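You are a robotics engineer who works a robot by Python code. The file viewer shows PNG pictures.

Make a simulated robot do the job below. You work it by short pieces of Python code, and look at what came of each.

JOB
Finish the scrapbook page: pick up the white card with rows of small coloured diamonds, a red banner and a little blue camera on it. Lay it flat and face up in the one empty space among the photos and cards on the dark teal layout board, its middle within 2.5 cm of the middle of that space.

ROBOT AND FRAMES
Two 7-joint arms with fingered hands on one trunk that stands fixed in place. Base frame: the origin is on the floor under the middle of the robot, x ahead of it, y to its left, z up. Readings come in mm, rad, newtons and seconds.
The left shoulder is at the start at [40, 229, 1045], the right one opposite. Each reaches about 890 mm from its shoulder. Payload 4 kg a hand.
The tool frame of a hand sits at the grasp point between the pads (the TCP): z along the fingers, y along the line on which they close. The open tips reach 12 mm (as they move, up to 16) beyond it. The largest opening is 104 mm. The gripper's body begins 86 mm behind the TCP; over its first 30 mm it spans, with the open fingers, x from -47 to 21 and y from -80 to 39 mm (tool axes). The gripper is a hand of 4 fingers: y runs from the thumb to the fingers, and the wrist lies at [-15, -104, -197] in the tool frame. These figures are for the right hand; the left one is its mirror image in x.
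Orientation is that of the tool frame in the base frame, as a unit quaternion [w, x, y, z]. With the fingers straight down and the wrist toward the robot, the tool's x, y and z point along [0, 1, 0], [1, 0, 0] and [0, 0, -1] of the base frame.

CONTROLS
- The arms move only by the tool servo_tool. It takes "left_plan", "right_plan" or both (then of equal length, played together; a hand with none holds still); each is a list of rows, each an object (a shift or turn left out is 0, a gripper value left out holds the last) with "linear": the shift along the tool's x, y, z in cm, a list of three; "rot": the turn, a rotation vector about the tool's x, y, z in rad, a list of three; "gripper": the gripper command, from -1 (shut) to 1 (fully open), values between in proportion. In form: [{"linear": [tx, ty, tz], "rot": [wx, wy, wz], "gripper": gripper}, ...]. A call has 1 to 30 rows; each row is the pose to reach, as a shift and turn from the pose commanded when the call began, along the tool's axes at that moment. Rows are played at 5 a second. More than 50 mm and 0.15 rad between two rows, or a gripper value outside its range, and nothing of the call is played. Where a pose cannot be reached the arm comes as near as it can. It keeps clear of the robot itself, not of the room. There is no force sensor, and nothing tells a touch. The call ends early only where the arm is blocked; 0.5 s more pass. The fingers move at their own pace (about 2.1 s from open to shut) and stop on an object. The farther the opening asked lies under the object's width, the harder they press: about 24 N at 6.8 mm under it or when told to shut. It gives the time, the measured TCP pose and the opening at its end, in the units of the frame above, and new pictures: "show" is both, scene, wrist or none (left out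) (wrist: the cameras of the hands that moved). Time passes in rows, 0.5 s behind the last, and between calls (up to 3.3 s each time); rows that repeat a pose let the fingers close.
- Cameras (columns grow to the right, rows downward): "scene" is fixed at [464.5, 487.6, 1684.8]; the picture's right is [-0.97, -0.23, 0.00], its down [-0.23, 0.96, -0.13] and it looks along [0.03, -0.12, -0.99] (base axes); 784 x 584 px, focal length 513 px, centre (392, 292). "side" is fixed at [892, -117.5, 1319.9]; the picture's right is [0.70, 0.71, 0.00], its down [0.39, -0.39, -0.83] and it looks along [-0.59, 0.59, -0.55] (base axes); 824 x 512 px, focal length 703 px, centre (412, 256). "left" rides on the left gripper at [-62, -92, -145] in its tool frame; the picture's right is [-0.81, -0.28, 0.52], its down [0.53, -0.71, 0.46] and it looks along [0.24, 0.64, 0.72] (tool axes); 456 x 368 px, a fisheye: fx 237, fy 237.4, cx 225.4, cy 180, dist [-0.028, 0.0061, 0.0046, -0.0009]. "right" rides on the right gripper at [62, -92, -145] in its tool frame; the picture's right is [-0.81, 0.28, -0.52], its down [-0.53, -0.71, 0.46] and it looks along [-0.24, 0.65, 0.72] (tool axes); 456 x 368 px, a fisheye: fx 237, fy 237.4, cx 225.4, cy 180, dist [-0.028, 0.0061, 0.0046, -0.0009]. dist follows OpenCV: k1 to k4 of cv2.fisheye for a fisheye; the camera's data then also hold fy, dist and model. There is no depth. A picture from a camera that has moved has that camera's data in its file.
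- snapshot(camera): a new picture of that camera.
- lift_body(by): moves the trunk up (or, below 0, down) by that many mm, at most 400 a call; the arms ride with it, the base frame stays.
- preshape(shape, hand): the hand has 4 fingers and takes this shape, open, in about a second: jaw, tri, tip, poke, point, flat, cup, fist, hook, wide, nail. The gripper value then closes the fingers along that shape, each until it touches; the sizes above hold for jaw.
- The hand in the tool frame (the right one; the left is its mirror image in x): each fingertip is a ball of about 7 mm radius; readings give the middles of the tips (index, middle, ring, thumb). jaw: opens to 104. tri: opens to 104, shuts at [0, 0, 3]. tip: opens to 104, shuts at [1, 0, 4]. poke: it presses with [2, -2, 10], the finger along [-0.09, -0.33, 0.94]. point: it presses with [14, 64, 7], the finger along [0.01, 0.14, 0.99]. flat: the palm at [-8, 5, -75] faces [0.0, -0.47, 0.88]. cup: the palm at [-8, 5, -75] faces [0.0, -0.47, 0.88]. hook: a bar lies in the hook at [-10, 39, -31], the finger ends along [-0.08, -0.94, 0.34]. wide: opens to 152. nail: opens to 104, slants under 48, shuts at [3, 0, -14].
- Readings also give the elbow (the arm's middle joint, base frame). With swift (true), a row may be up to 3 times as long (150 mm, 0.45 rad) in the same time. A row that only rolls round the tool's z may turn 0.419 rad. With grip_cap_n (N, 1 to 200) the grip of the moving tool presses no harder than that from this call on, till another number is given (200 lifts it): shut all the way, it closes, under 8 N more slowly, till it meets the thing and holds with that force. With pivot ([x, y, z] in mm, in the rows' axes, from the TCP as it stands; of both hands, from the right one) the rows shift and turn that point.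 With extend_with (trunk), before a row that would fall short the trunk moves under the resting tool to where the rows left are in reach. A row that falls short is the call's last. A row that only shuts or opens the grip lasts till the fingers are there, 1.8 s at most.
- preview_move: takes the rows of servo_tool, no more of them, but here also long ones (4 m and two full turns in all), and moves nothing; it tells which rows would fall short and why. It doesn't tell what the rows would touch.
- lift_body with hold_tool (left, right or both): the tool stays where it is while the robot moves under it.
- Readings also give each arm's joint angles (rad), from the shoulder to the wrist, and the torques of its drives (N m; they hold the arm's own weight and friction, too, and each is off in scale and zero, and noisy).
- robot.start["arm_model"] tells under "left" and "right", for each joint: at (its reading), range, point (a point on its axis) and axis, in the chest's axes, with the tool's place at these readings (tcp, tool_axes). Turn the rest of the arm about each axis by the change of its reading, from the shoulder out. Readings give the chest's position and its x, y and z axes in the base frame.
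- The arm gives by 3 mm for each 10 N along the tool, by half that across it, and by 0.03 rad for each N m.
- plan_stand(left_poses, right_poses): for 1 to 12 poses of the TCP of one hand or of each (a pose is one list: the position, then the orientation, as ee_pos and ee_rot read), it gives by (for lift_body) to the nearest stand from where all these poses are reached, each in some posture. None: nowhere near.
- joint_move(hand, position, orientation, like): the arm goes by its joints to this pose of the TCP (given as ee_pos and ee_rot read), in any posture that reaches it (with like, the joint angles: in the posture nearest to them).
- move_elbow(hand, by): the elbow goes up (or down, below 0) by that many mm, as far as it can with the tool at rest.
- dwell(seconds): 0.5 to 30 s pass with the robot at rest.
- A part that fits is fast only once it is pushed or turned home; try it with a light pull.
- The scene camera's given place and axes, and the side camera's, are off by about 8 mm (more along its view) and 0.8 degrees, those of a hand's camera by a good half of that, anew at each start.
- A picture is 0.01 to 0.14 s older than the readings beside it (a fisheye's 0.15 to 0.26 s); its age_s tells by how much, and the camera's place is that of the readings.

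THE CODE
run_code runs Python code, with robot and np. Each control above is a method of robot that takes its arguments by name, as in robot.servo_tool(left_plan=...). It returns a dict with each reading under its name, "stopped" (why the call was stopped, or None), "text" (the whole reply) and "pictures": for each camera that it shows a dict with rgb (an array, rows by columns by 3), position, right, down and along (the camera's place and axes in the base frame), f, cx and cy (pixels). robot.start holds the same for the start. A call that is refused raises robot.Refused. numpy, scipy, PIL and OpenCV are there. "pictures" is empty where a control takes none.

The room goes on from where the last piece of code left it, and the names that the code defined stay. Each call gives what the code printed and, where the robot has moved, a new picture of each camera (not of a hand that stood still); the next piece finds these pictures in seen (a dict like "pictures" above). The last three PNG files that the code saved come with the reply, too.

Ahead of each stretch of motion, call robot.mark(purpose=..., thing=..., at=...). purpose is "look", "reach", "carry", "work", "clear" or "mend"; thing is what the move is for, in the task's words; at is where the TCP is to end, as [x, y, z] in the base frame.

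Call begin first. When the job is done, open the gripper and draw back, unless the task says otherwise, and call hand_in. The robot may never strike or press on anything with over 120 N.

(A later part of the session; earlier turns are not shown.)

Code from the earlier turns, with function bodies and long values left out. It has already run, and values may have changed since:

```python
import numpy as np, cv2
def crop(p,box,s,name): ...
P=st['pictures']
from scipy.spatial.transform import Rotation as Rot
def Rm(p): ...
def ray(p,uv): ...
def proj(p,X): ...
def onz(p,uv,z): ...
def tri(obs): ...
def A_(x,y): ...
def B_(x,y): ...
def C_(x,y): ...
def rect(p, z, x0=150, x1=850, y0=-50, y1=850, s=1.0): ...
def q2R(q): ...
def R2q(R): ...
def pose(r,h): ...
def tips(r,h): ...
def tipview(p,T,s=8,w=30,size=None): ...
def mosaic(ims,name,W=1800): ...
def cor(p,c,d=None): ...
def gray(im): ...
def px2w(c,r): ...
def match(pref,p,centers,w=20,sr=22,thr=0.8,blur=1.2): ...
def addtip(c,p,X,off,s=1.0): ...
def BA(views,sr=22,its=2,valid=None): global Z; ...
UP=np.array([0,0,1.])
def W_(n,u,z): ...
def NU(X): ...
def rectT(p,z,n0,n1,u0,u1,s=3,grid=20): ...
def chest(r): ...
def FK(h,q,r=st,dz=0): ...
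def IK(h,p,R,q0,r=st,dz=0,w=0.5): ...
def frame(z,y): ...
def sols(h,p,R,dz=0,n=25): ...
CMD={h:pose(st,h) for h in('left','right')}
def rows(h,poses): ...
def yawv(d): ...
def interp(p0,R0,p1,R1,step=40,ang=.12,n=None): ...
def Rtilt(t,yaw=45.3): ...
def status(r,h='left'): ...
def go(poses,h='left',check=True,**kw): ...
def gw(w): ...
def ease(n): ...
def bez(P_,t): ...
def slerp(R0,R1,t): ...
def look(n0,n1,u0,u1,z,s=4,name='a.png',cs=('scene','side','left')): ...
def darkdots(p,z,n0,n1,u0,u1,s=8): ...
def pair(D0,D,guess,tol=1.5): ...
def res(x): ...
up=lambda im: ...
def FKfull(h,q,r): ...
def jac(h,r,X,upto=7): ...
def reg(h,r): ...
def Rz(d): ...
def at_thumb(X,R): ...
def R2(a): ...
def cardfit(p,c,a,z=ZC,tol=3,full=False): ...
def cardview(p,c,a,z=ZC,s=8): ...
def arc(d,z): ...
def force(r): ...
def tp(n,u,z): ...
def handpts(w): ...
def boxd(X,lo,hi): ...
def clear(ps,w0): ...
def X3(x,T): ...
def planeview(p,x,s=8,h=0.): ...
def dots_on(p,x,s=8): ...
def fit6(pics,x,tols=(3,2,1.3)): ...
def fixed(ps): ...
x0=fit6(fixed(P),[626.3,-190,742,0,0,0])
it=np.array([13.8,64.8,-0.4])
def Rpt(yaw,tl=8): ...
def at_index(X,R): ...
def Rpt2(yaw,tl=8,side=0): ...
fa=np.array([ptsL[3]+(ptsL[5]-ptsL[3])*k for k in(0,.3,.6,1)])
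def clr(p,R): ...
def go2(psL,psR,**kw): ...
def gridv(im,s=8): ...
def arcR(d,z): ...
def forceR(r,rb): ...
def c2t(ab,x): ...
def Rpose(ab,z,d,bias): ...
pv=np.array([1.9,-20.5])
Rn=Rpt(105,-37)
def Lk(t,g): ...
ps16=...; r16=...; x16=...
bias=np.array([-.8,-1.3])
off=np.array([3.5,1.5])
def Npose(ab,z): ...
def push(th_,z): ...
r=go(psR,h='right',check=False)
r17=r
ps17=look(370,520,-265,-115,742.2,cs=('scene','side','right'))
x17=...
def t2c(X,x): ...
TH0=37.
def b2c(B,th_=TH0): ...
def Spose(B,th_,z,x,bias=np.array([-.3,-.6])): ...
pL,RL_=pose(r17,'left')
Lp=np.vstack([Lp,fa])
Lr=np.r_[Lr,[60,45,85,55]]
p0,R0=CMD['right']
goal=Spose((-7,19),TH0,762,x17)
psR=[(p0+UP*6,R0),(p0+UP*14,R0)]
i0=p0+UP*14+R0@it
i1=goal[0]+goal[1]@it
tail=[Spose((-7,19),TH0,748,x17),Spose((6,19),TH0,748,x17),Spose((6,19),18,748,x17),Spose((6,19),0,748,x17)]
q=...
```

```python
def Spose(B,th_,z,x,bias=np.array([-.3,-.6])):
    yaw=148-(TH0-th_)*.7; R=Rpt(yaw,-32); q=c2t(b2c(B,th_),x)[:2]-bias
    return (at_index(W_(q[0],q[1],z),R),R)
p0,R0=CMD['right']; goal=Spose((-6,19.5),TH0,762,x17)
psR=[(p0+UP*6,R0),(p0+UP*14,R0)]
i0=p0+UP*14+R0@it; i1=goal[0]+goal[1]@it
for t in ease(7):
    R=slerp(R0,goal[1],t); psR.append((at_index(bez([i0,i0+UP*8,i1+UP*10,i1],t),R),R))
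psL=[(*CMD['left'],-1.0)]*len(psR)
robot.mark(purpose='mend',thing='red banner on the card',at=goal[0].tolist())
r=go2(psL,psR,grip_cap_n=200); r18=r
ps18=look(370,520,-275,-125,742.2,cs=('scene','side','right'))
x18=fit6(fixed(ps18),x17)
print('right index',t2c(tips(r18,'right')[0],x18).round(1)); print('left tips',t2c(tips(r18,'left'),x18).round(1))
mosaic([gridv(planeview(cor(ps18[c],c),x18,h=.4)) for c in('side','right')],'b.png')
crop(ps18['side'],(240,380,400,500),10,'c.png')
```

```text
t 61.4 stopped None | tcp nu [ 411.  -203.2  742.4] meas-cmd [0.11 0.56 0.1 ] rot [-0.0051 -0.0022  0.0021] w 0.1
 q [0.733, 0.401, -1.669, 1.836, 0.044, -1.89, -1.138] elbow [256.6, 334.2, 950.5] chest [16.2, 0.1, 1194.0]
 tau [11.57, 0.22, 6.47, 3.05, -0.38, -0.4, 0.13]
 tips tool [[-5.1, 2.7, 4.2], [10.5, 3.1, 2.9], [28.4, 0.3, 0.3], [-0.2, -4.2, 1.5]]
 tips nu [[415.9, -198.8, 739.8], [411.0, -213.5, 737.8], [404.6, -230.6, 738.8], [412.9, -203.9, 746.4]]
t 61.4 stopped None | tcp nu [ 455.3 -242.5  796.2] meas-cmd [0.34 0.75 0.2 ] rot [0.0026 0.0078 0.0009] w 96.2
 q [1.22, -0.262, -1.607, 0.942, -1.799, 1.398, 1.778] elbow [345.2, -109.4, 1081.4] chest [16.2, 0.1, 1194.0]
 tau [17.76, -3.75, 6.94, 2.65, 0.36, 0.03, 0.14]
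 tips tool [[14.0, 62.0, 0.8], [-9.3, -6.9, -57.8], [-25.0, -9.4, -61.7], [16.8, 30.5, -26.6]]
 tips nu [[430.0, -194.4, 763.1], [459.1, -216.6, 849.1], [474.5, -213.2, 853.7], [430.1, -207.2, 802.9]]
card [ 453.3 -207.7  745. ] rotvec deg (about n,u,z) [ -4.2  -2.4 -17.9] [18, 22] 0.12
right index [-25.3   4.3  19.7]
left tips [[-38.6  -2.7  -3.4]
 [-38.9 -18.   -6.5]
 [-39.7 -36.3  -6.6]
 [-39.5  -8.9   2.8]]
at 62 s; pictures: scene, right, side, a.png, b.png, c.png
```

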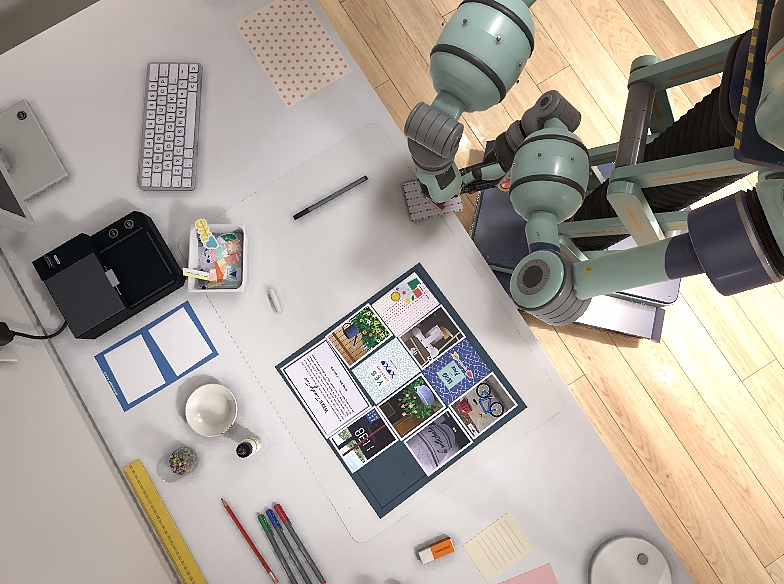

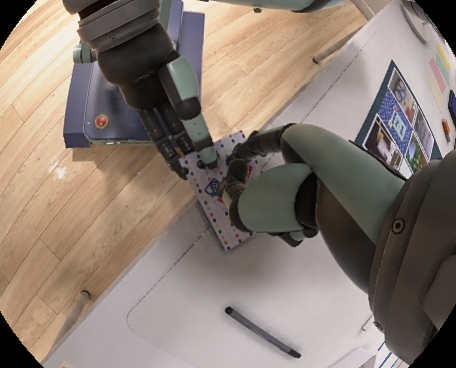

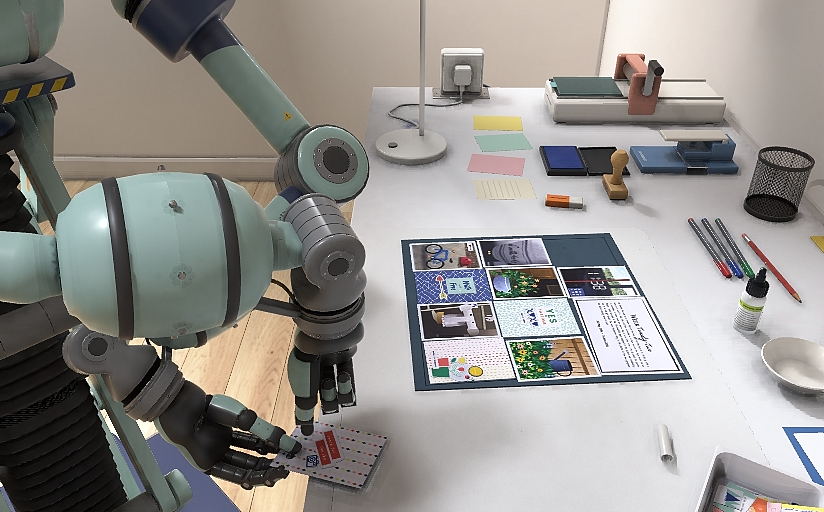

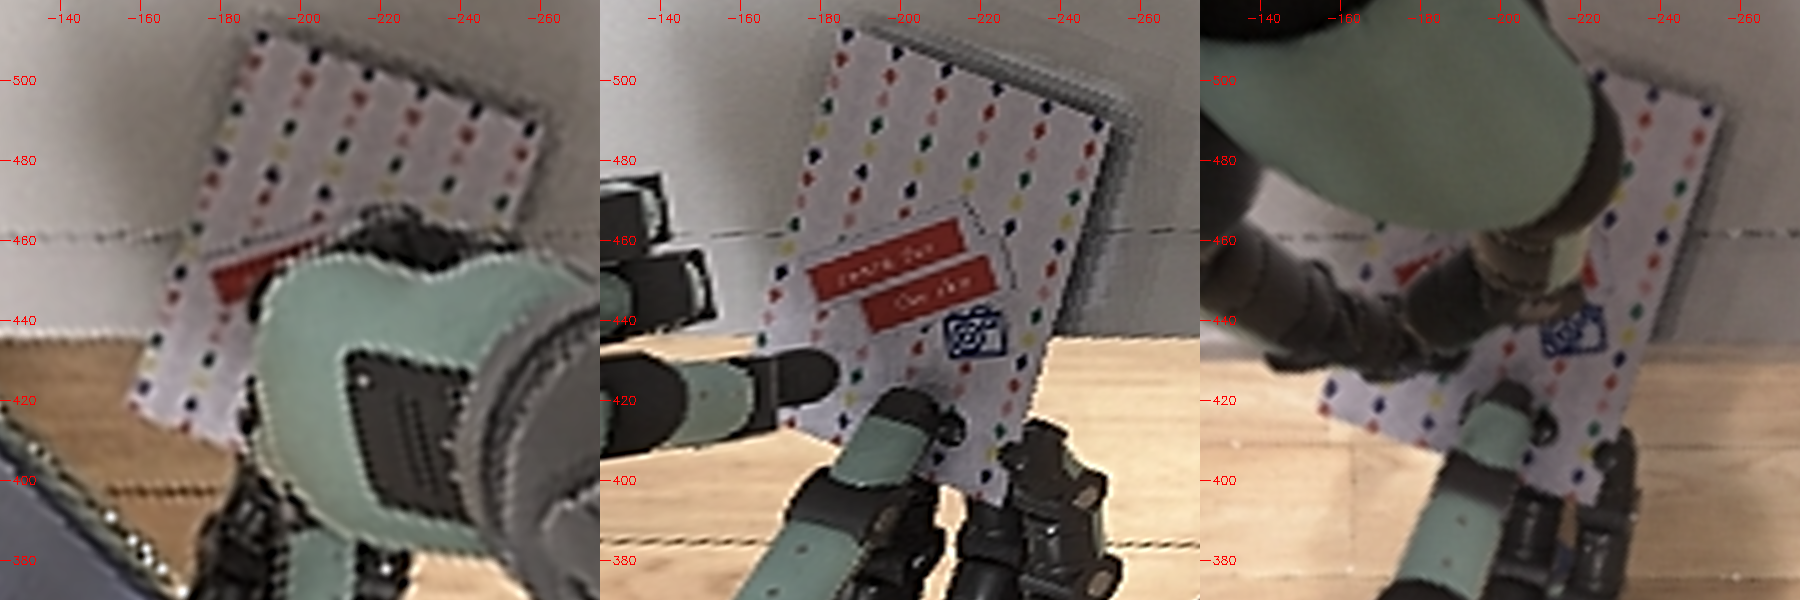

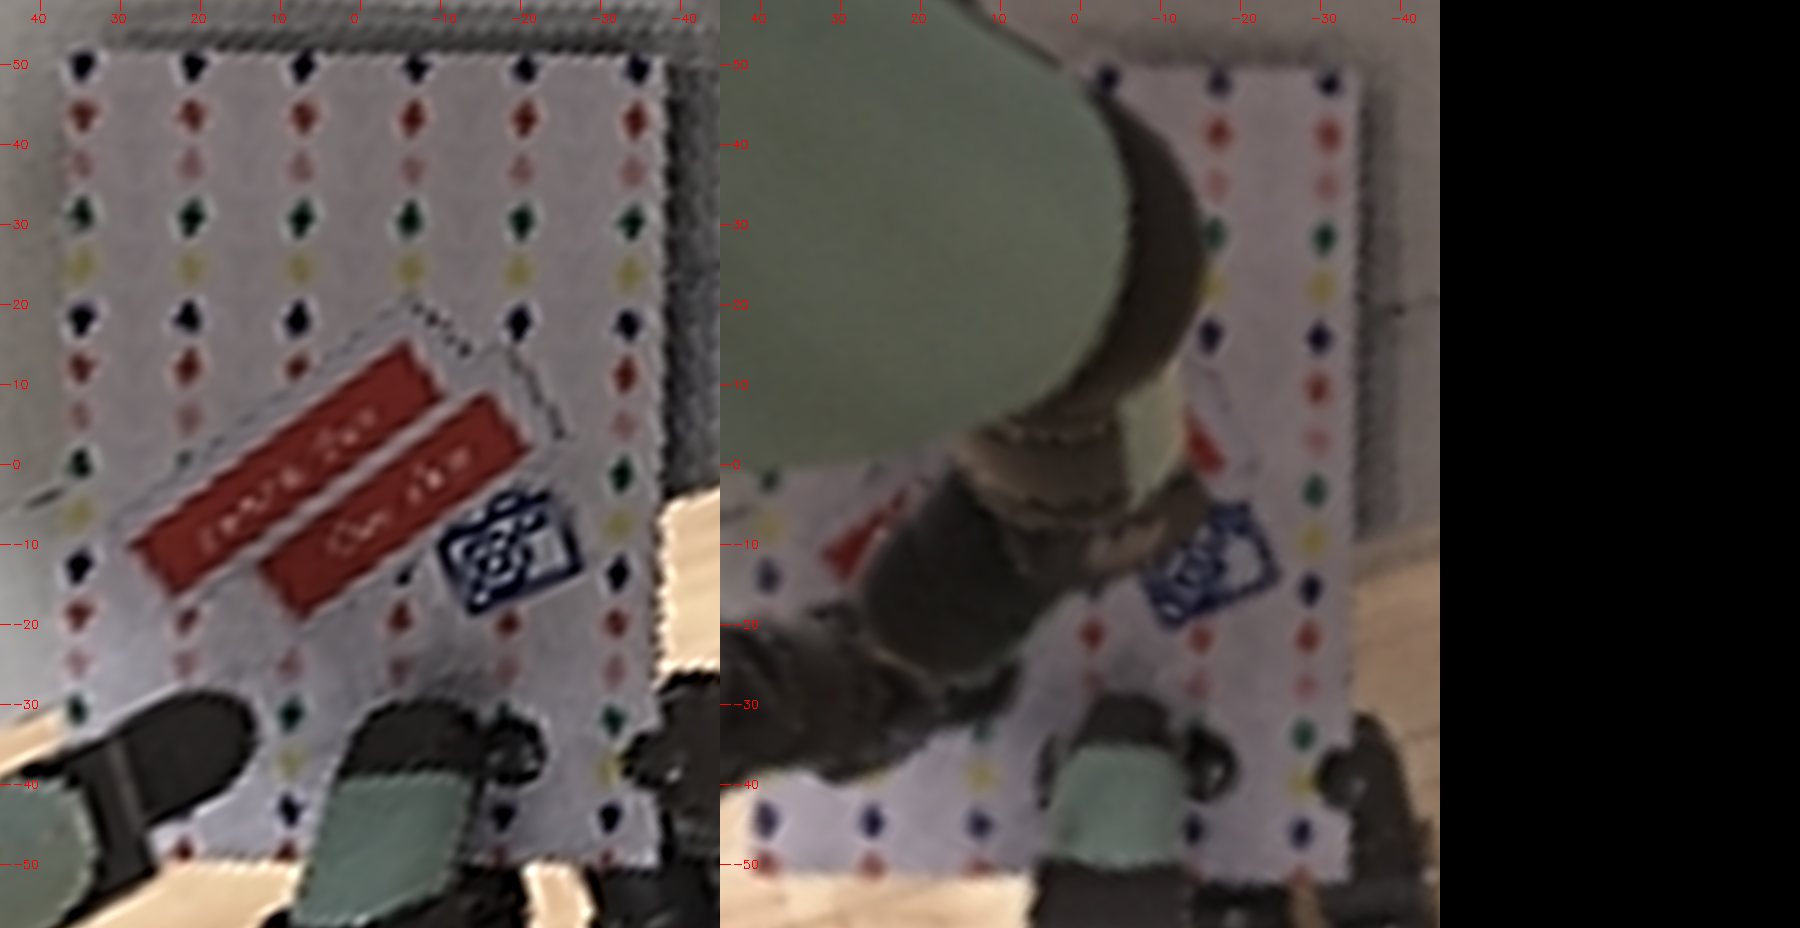

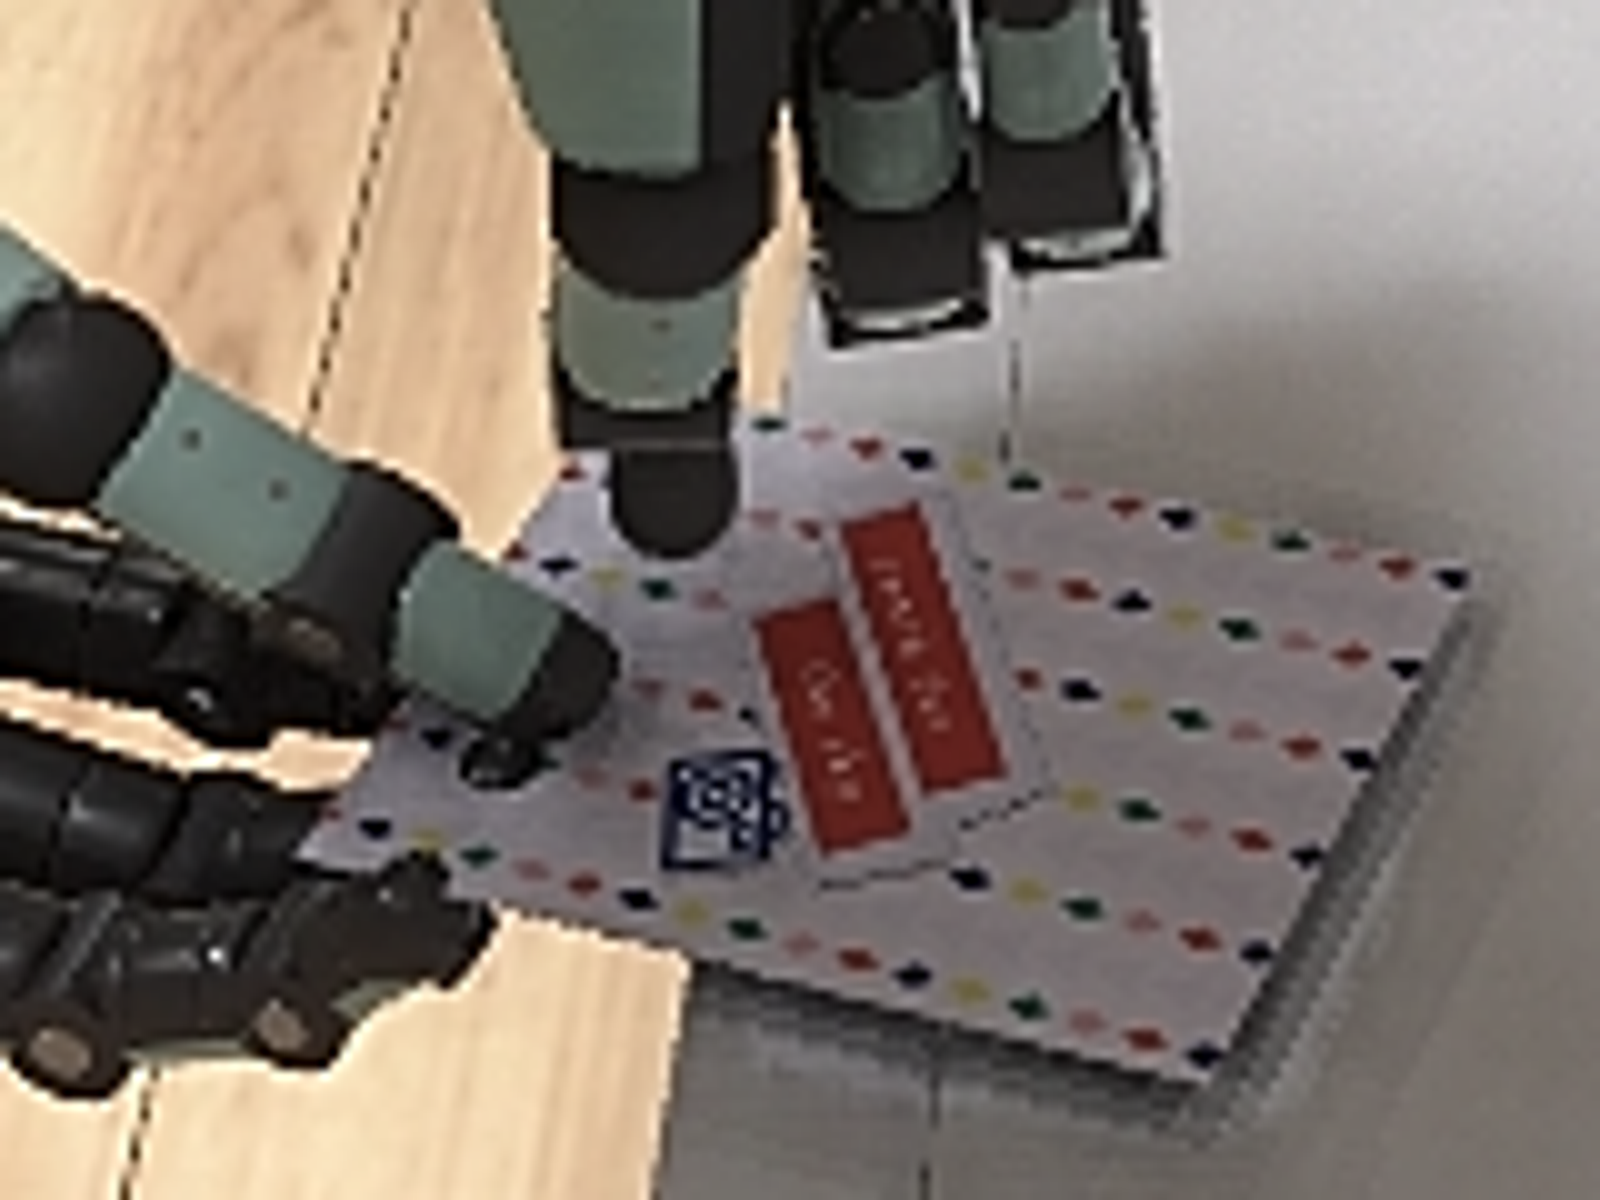

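```python
sd=cor(ps18['side'],'side'); T=tips(r18,'right')[0]
print('pred',proj(sd,T),'seen',(306.9,429.0))
p_,R_h=pose(r18,'right'); print('with nominal tip',proj(sd,p_+R_h@np.array([13.7,63,0.])))
d=ray(sd,(306.9,429.0)); X=sd['position']+d*((T-sd['position'])@d); print('shift nu',NU(X-T).round(1))
xr=fit6([cor(ps18['right'],'right')],x18+np.array([-.5,3.5,0,0,0,0])); print((xr-x18).round(3))
print('tip in card frame by hand camera',t2c(T,xr).round(1))
cB=lambda c: pv+R2(np.radians(-TH0))@(np.array(c[:2])-pv)
print('banner frame',cB(t2c(T,x18)).round(1),cB(t2c(X,x18)).round(1),cB(t2c(T,xr)).round(1))
o=[tipview(sd,tips(r18,'right')[:1],16,20),tipview(cor(ps18['right'],'right'),tips(r18,'right')[:1],12,26)]; mosaic([a for a,b in o],'a.png')
```

```text
pred [[306.83340541 428.71580324]] seen (306.9, 429.0)
with nominal tip [[306.99571789 427.67057249]]
shift nu [ 0.1 -0.2 -0.2]
card [ 453.  -204.2  745.1] rotvec deg (about n,u,z) [ -3.9  -2.2 -17.9] [15] 0.07
[-3.190e-01  3.596e+00  1.900e-02  6.000e-03  3.000e-03 -1.000e-03]
tip in card frame by hand camera [-23.9   1.1  19.3]
banner frame [-4.9 15.6] [-4.9 15.4] [-5.8 12.3]
at 62 s; pictures: a.png
```

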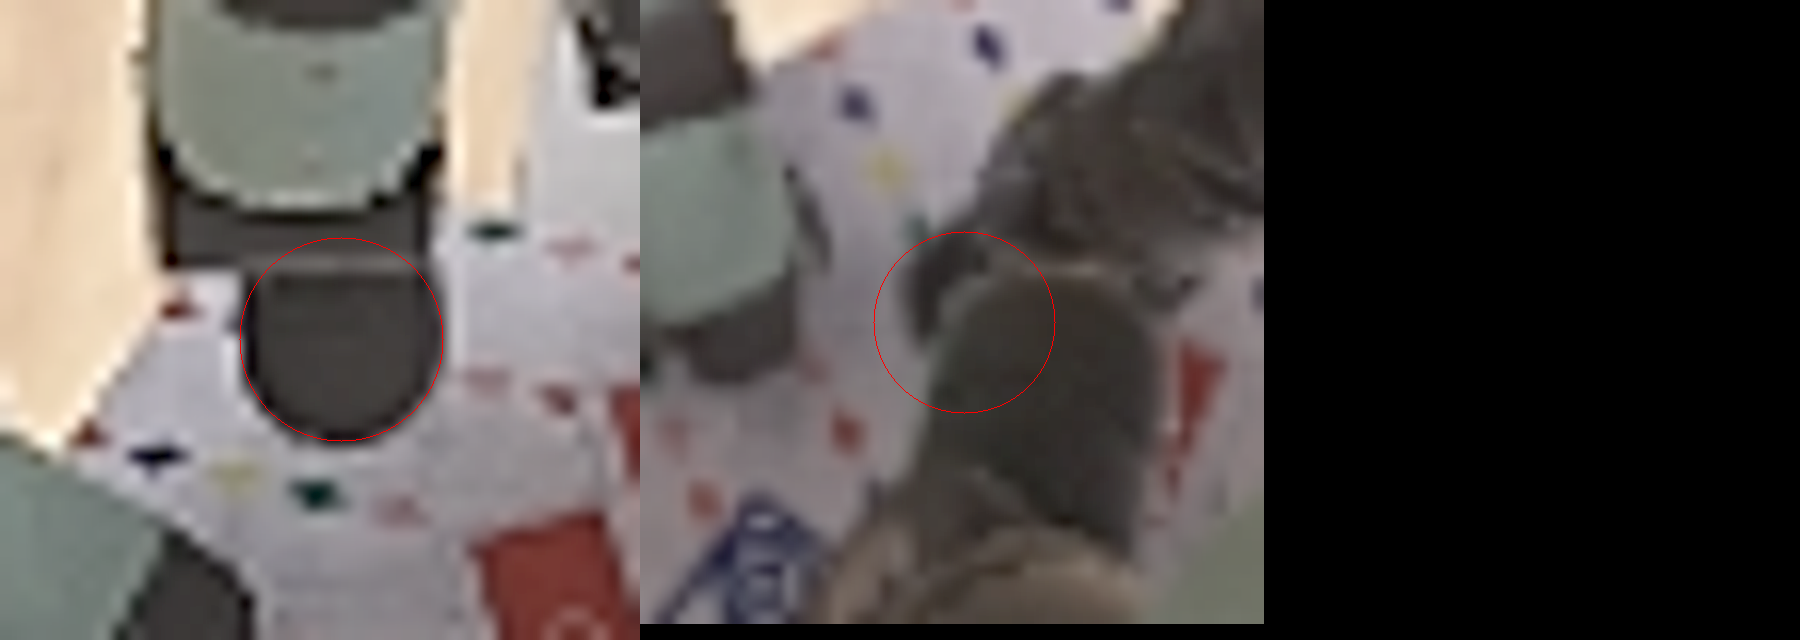

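```python
it=np.array([13.7,62.6,0.4]); bias=np.array([.3,.6]); zp=747.0
S=lambda B,th_,z: Spose(B,th_,z,x18,bias)
psR=[S((-5,18.7),TH0,756),S((-4.5,18.7),TH0,751.5),S((-4,18.7),TH0,748.5),S((-3,18.7),TH0,zp),S((1,18.7),TH0,zp),S((6.3,18.7),TH0,zp)]+[S((6.3,18.7),TH0-19*t,zp) for t in np.arange(1,6)/5]
robot.mark(purpose='mend',thing='red banner on the card',at=psR[-1][0].tolist())
r=go(psR,h='right',check=False); r19=r; print(forceR(r19,r18)); status(r,'left')
ps19=look(370,520,-275,-125,742.2,cs=('scene','side','right'))
x19=fit6(fixed(ps19),x18+np.array([0,0,-1.5,.03,.03,0]),tols=(4,3,2,1.3))
print('right index',t2c(tips(r19,'right')[0],x19).round(1))
mosaic([gridv(planeview(cor(ps19[c],c),x19,h=.4)) for c in('side','right')],'b.png')
crop(ps19['side'],(240,380,400,500),10,'c.png')
```

```text
t 64.3 stopped None | tcp nu [ 464.2 -241.6  781.5] meas-cmd [-1.86  0.73  0.99] rot [0.0041 0.0149 0.0083] w 96.2
 q [1.196, -0.333, -1.599, 0.78, -1.805, 1.356, 1.913] elbow [334.1, -86.9, 1078.9] chest [16.0, -0.3, 1194.0]
 tau [15.87, -3.27, 4.74, 2.51, -0.26, -0.38, 0.18]
 tips tool [[9.0, 60.7, -0.2], [-9.3, -6.9, -57.8], [-25.0, -9.4, -61.7], [16.8, 30.5, -26.6]]
 tips nu [[455.0, -189.6, 750.3], [473.9, -217.5, 834.4], [489.7, -217.7, 838.9], [447.5, -201.7, 788.6]]
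[-1.8  0.6  6.2]
t 64.3 stopped None | tcp nu [ 411.3 -203.1  742.3] meas-cmd [0.47 0.63 0.  ] rot [-0.0029  0.0077  0.0008] w 0.1
 q [0.735, 0.403, -1.663, 1.838, 0.054, -1.888, -1.145] elbow [256.6, 334.2, 950.5] chest [16.0, -0.3, 1194.0]
 tau [11.76, -0.69, 6.33, 4.28, -0.4, -0.33, 0.2]
 tips tool [[-5.6, 3.5, 3.8], [10.5, 3.1, 2.9], [28.4, 0.7, -0.2], [-0.5, -4.0, 1.3]]
 tips nu [[415.9, -198.0, 739.0], [411.3, -213.4, 737.6], [404.4, -230.4, 738.2], [413.1, -203.5, 746.1]]
card [ 454.2 -208.4  743.7] rotvec deg (about n,u,z) [ -2.7  -0.4 -20. ] [15, 24] 0.11
right index [-5.5 17.7  7.5]
at 65 s; pictures: scene, right, side, a.png, b.png, c.png
```

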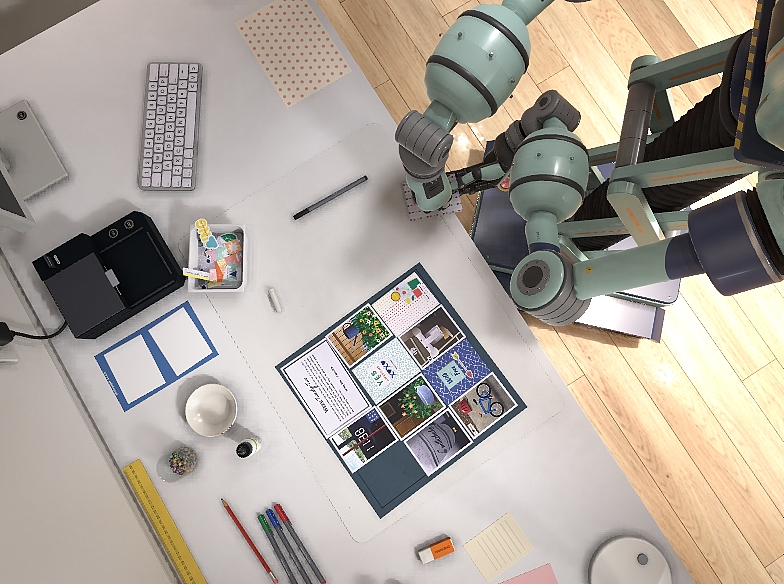

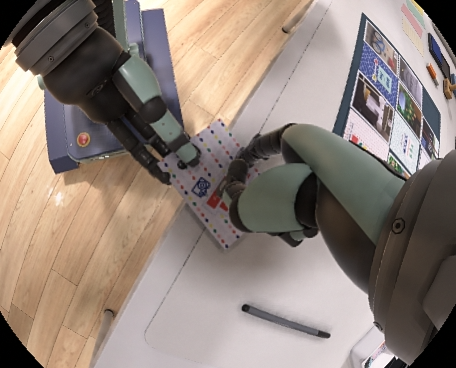

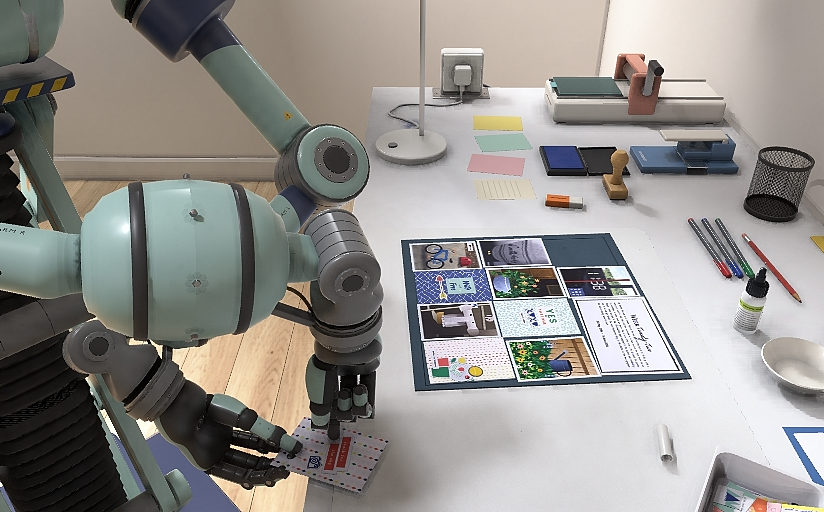

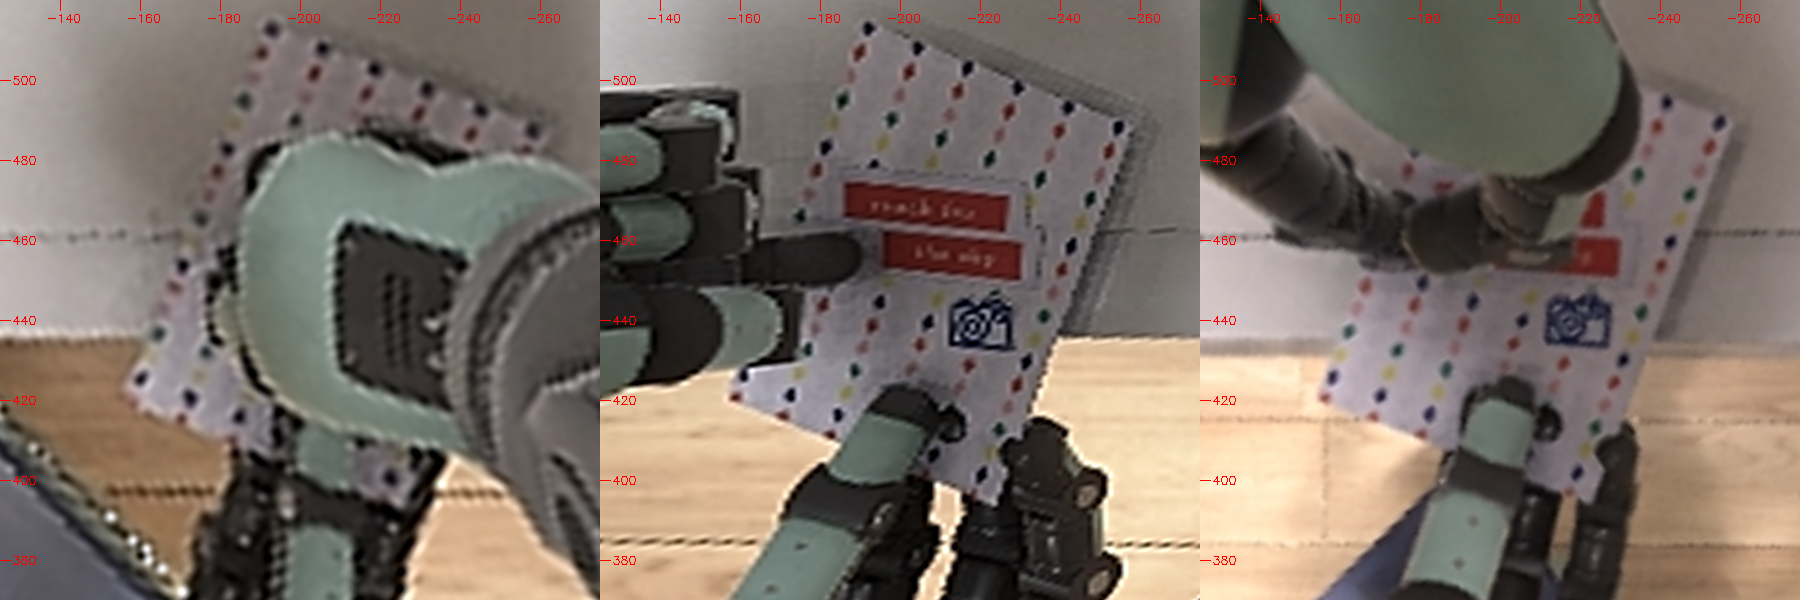

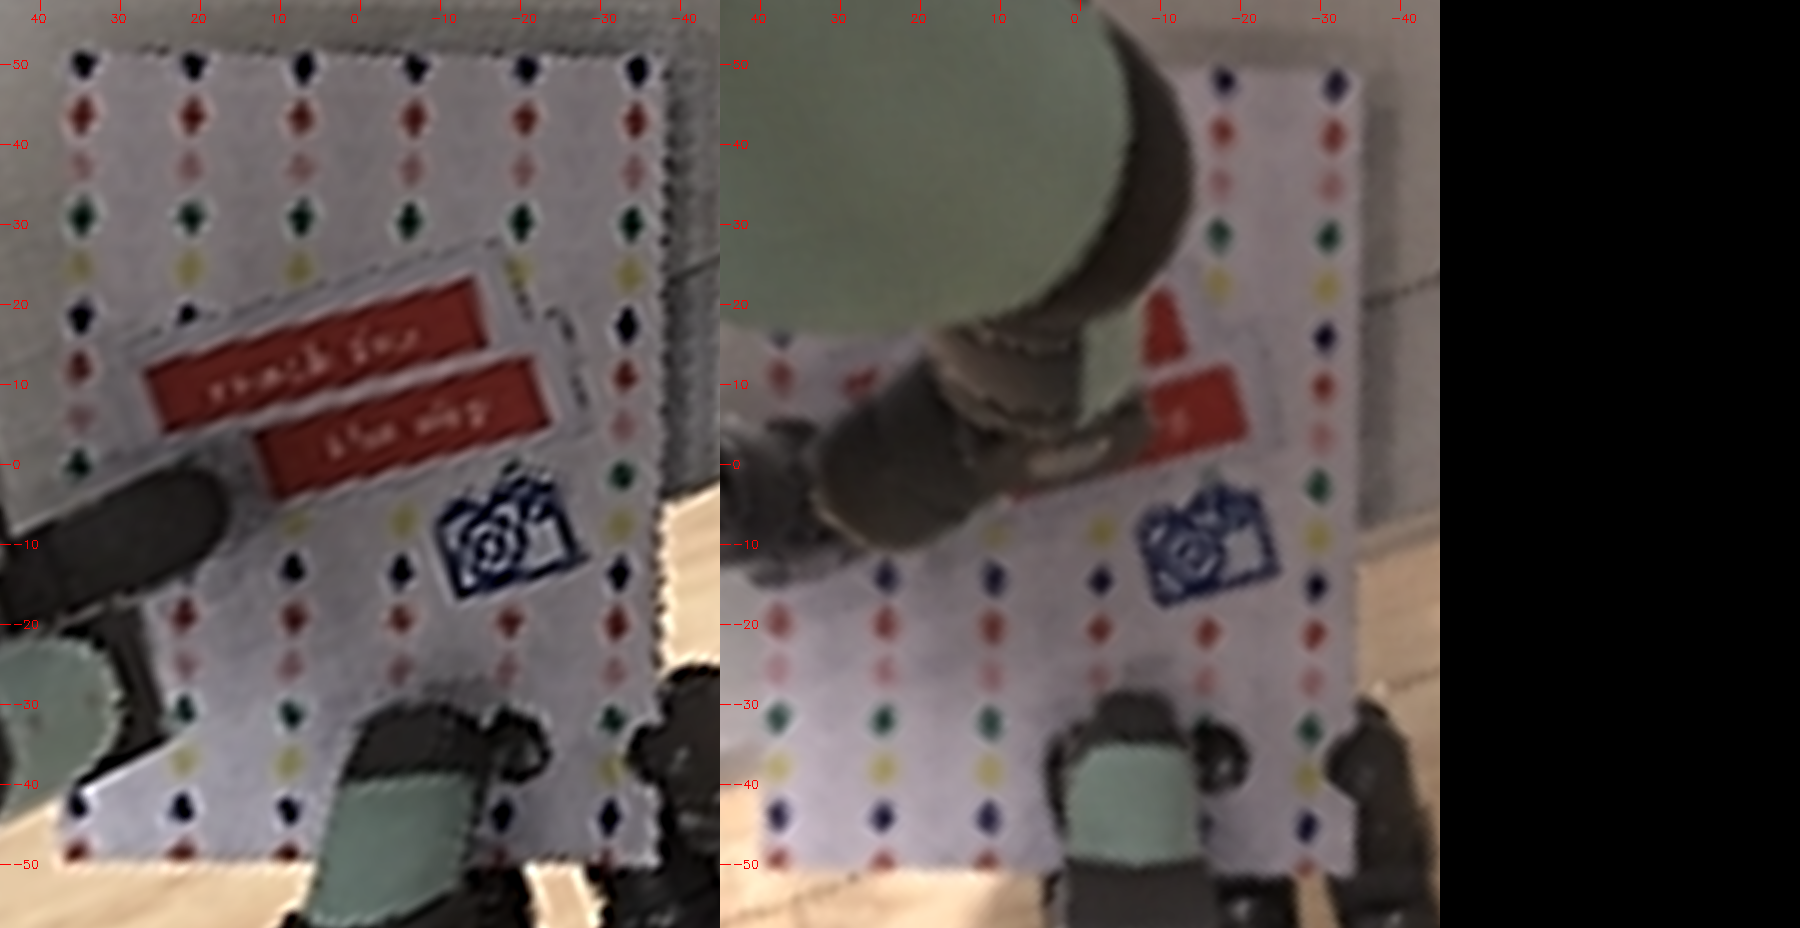

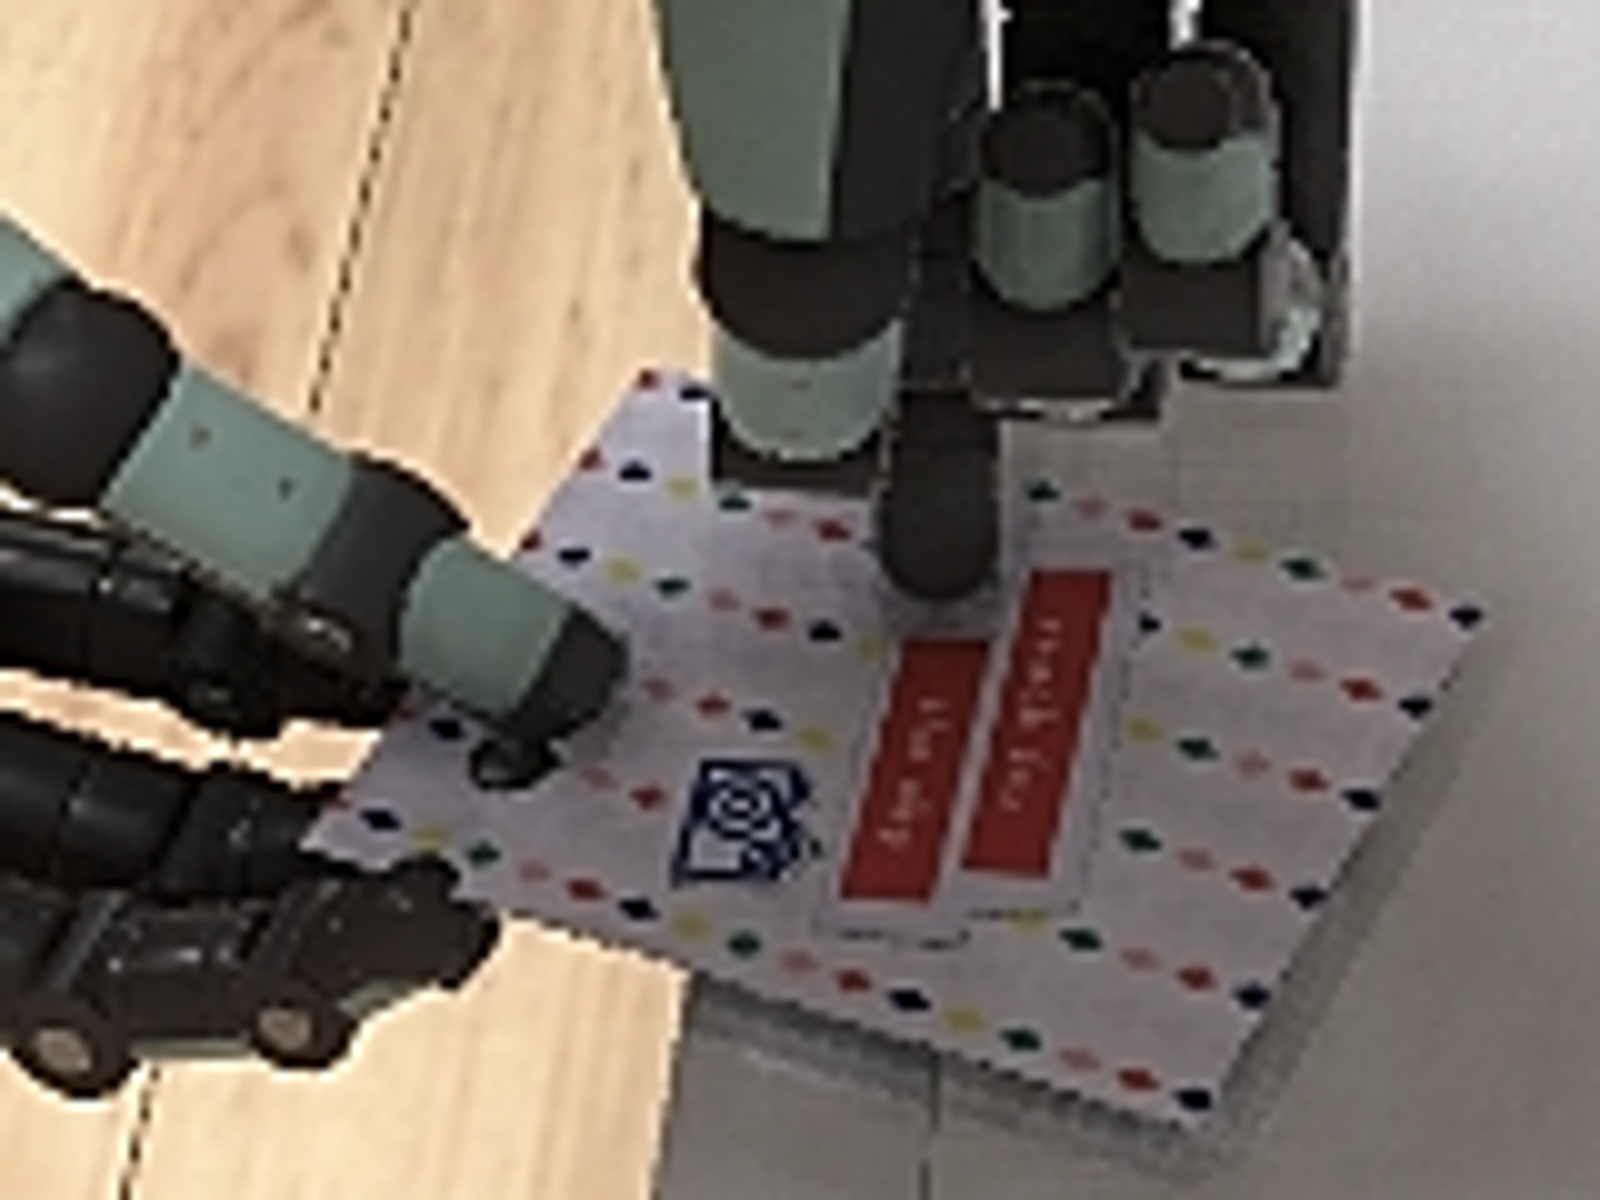

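```python
p0,R0=CMD['right']; i0=p0+R0@it
dv=c2t((7.6,19.6),x19)-c2t((-5.5,17.7),x19); dv=W_(dv[0],dv[1],0)
yaw0=148-19*.7
psR=[]
for t in np.arange(1,6)/5:
    R=Rpt(yaw0-9*t,-32+1.5*t); psR.append((at_index(i0+dv*t,R),R))
q,e=IK('right',psR[-1][0]-psR[-1][1]@np.array([0,12.,0]),psR[-1][1],np.array(r19['right_joint angles']),r=r19,w=3); print(q.round(2),e)
if e<.5 and q[1]>-.375:
    robot.mark(purpose='mend',thing='red banner on the card',at=psR[-1][0].tolist())
    r=go(psR,h='right',check=False); r20=r; print(forceR(r20,r18))
    ps20=look(370,520,-275,-125,742.2,cs=('scene','side','right'))
    x20=fit6(fixed(ps20),x19,tols=(4,3,2,1.3))
    print('right index',t2c(tips(r20,'right')[0],x20).round(1))
    mosaic([gridv(planeview(cor(P['side'],'side'),x0,h=.4)),gridv(planeview(cor(ps20['side'],'side'),x20,h=.4))],'b.png')
```

```text
[ 1.2  -0.37 -1.56  0.6  -1.78  1.33  1.93] 0.037389207231244975
t 65.9 stopped None | tcp nu [ 468.9 -246.1  779.8] meas-cmd [-1.44  1.12  0.68] rot [0.0015 0.0096 0.0048] w 0.0
 q [1.194, -0.349, -1.576, 0.705, -1.798, 1.333, 2.005] elbow [331.0, -80.8, 1080.6] chest [15.8, -0.2, 1194.0]
 tau [16.04, -3.67, 4.63, 1.87, -0.06, -0.51, 0.21]
 tips tool [[13.6, 63.6, 0.3], [-9.3, -6.9, -57.8], [-25.0, -9.4, -61.7], [16.8, 30.5, -26.6]]
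 tips nu [[464.2, -189.7, 747.7], [482.2, -225.0, 833.2], [497.7, -227.7, 837.7], [458.9, -204.2, 787.6]]
[-2.1  0.2  6.2]
card [ 453.7 -208.4  743.5] rotvec deg (about n,u,z) [ -2.2   0.4 -19.5] [15, 26] 0.12
right index [ 3.7 20.9  5.1]
at 66 s; pictures: scene, right, side, a.png, b.png
```

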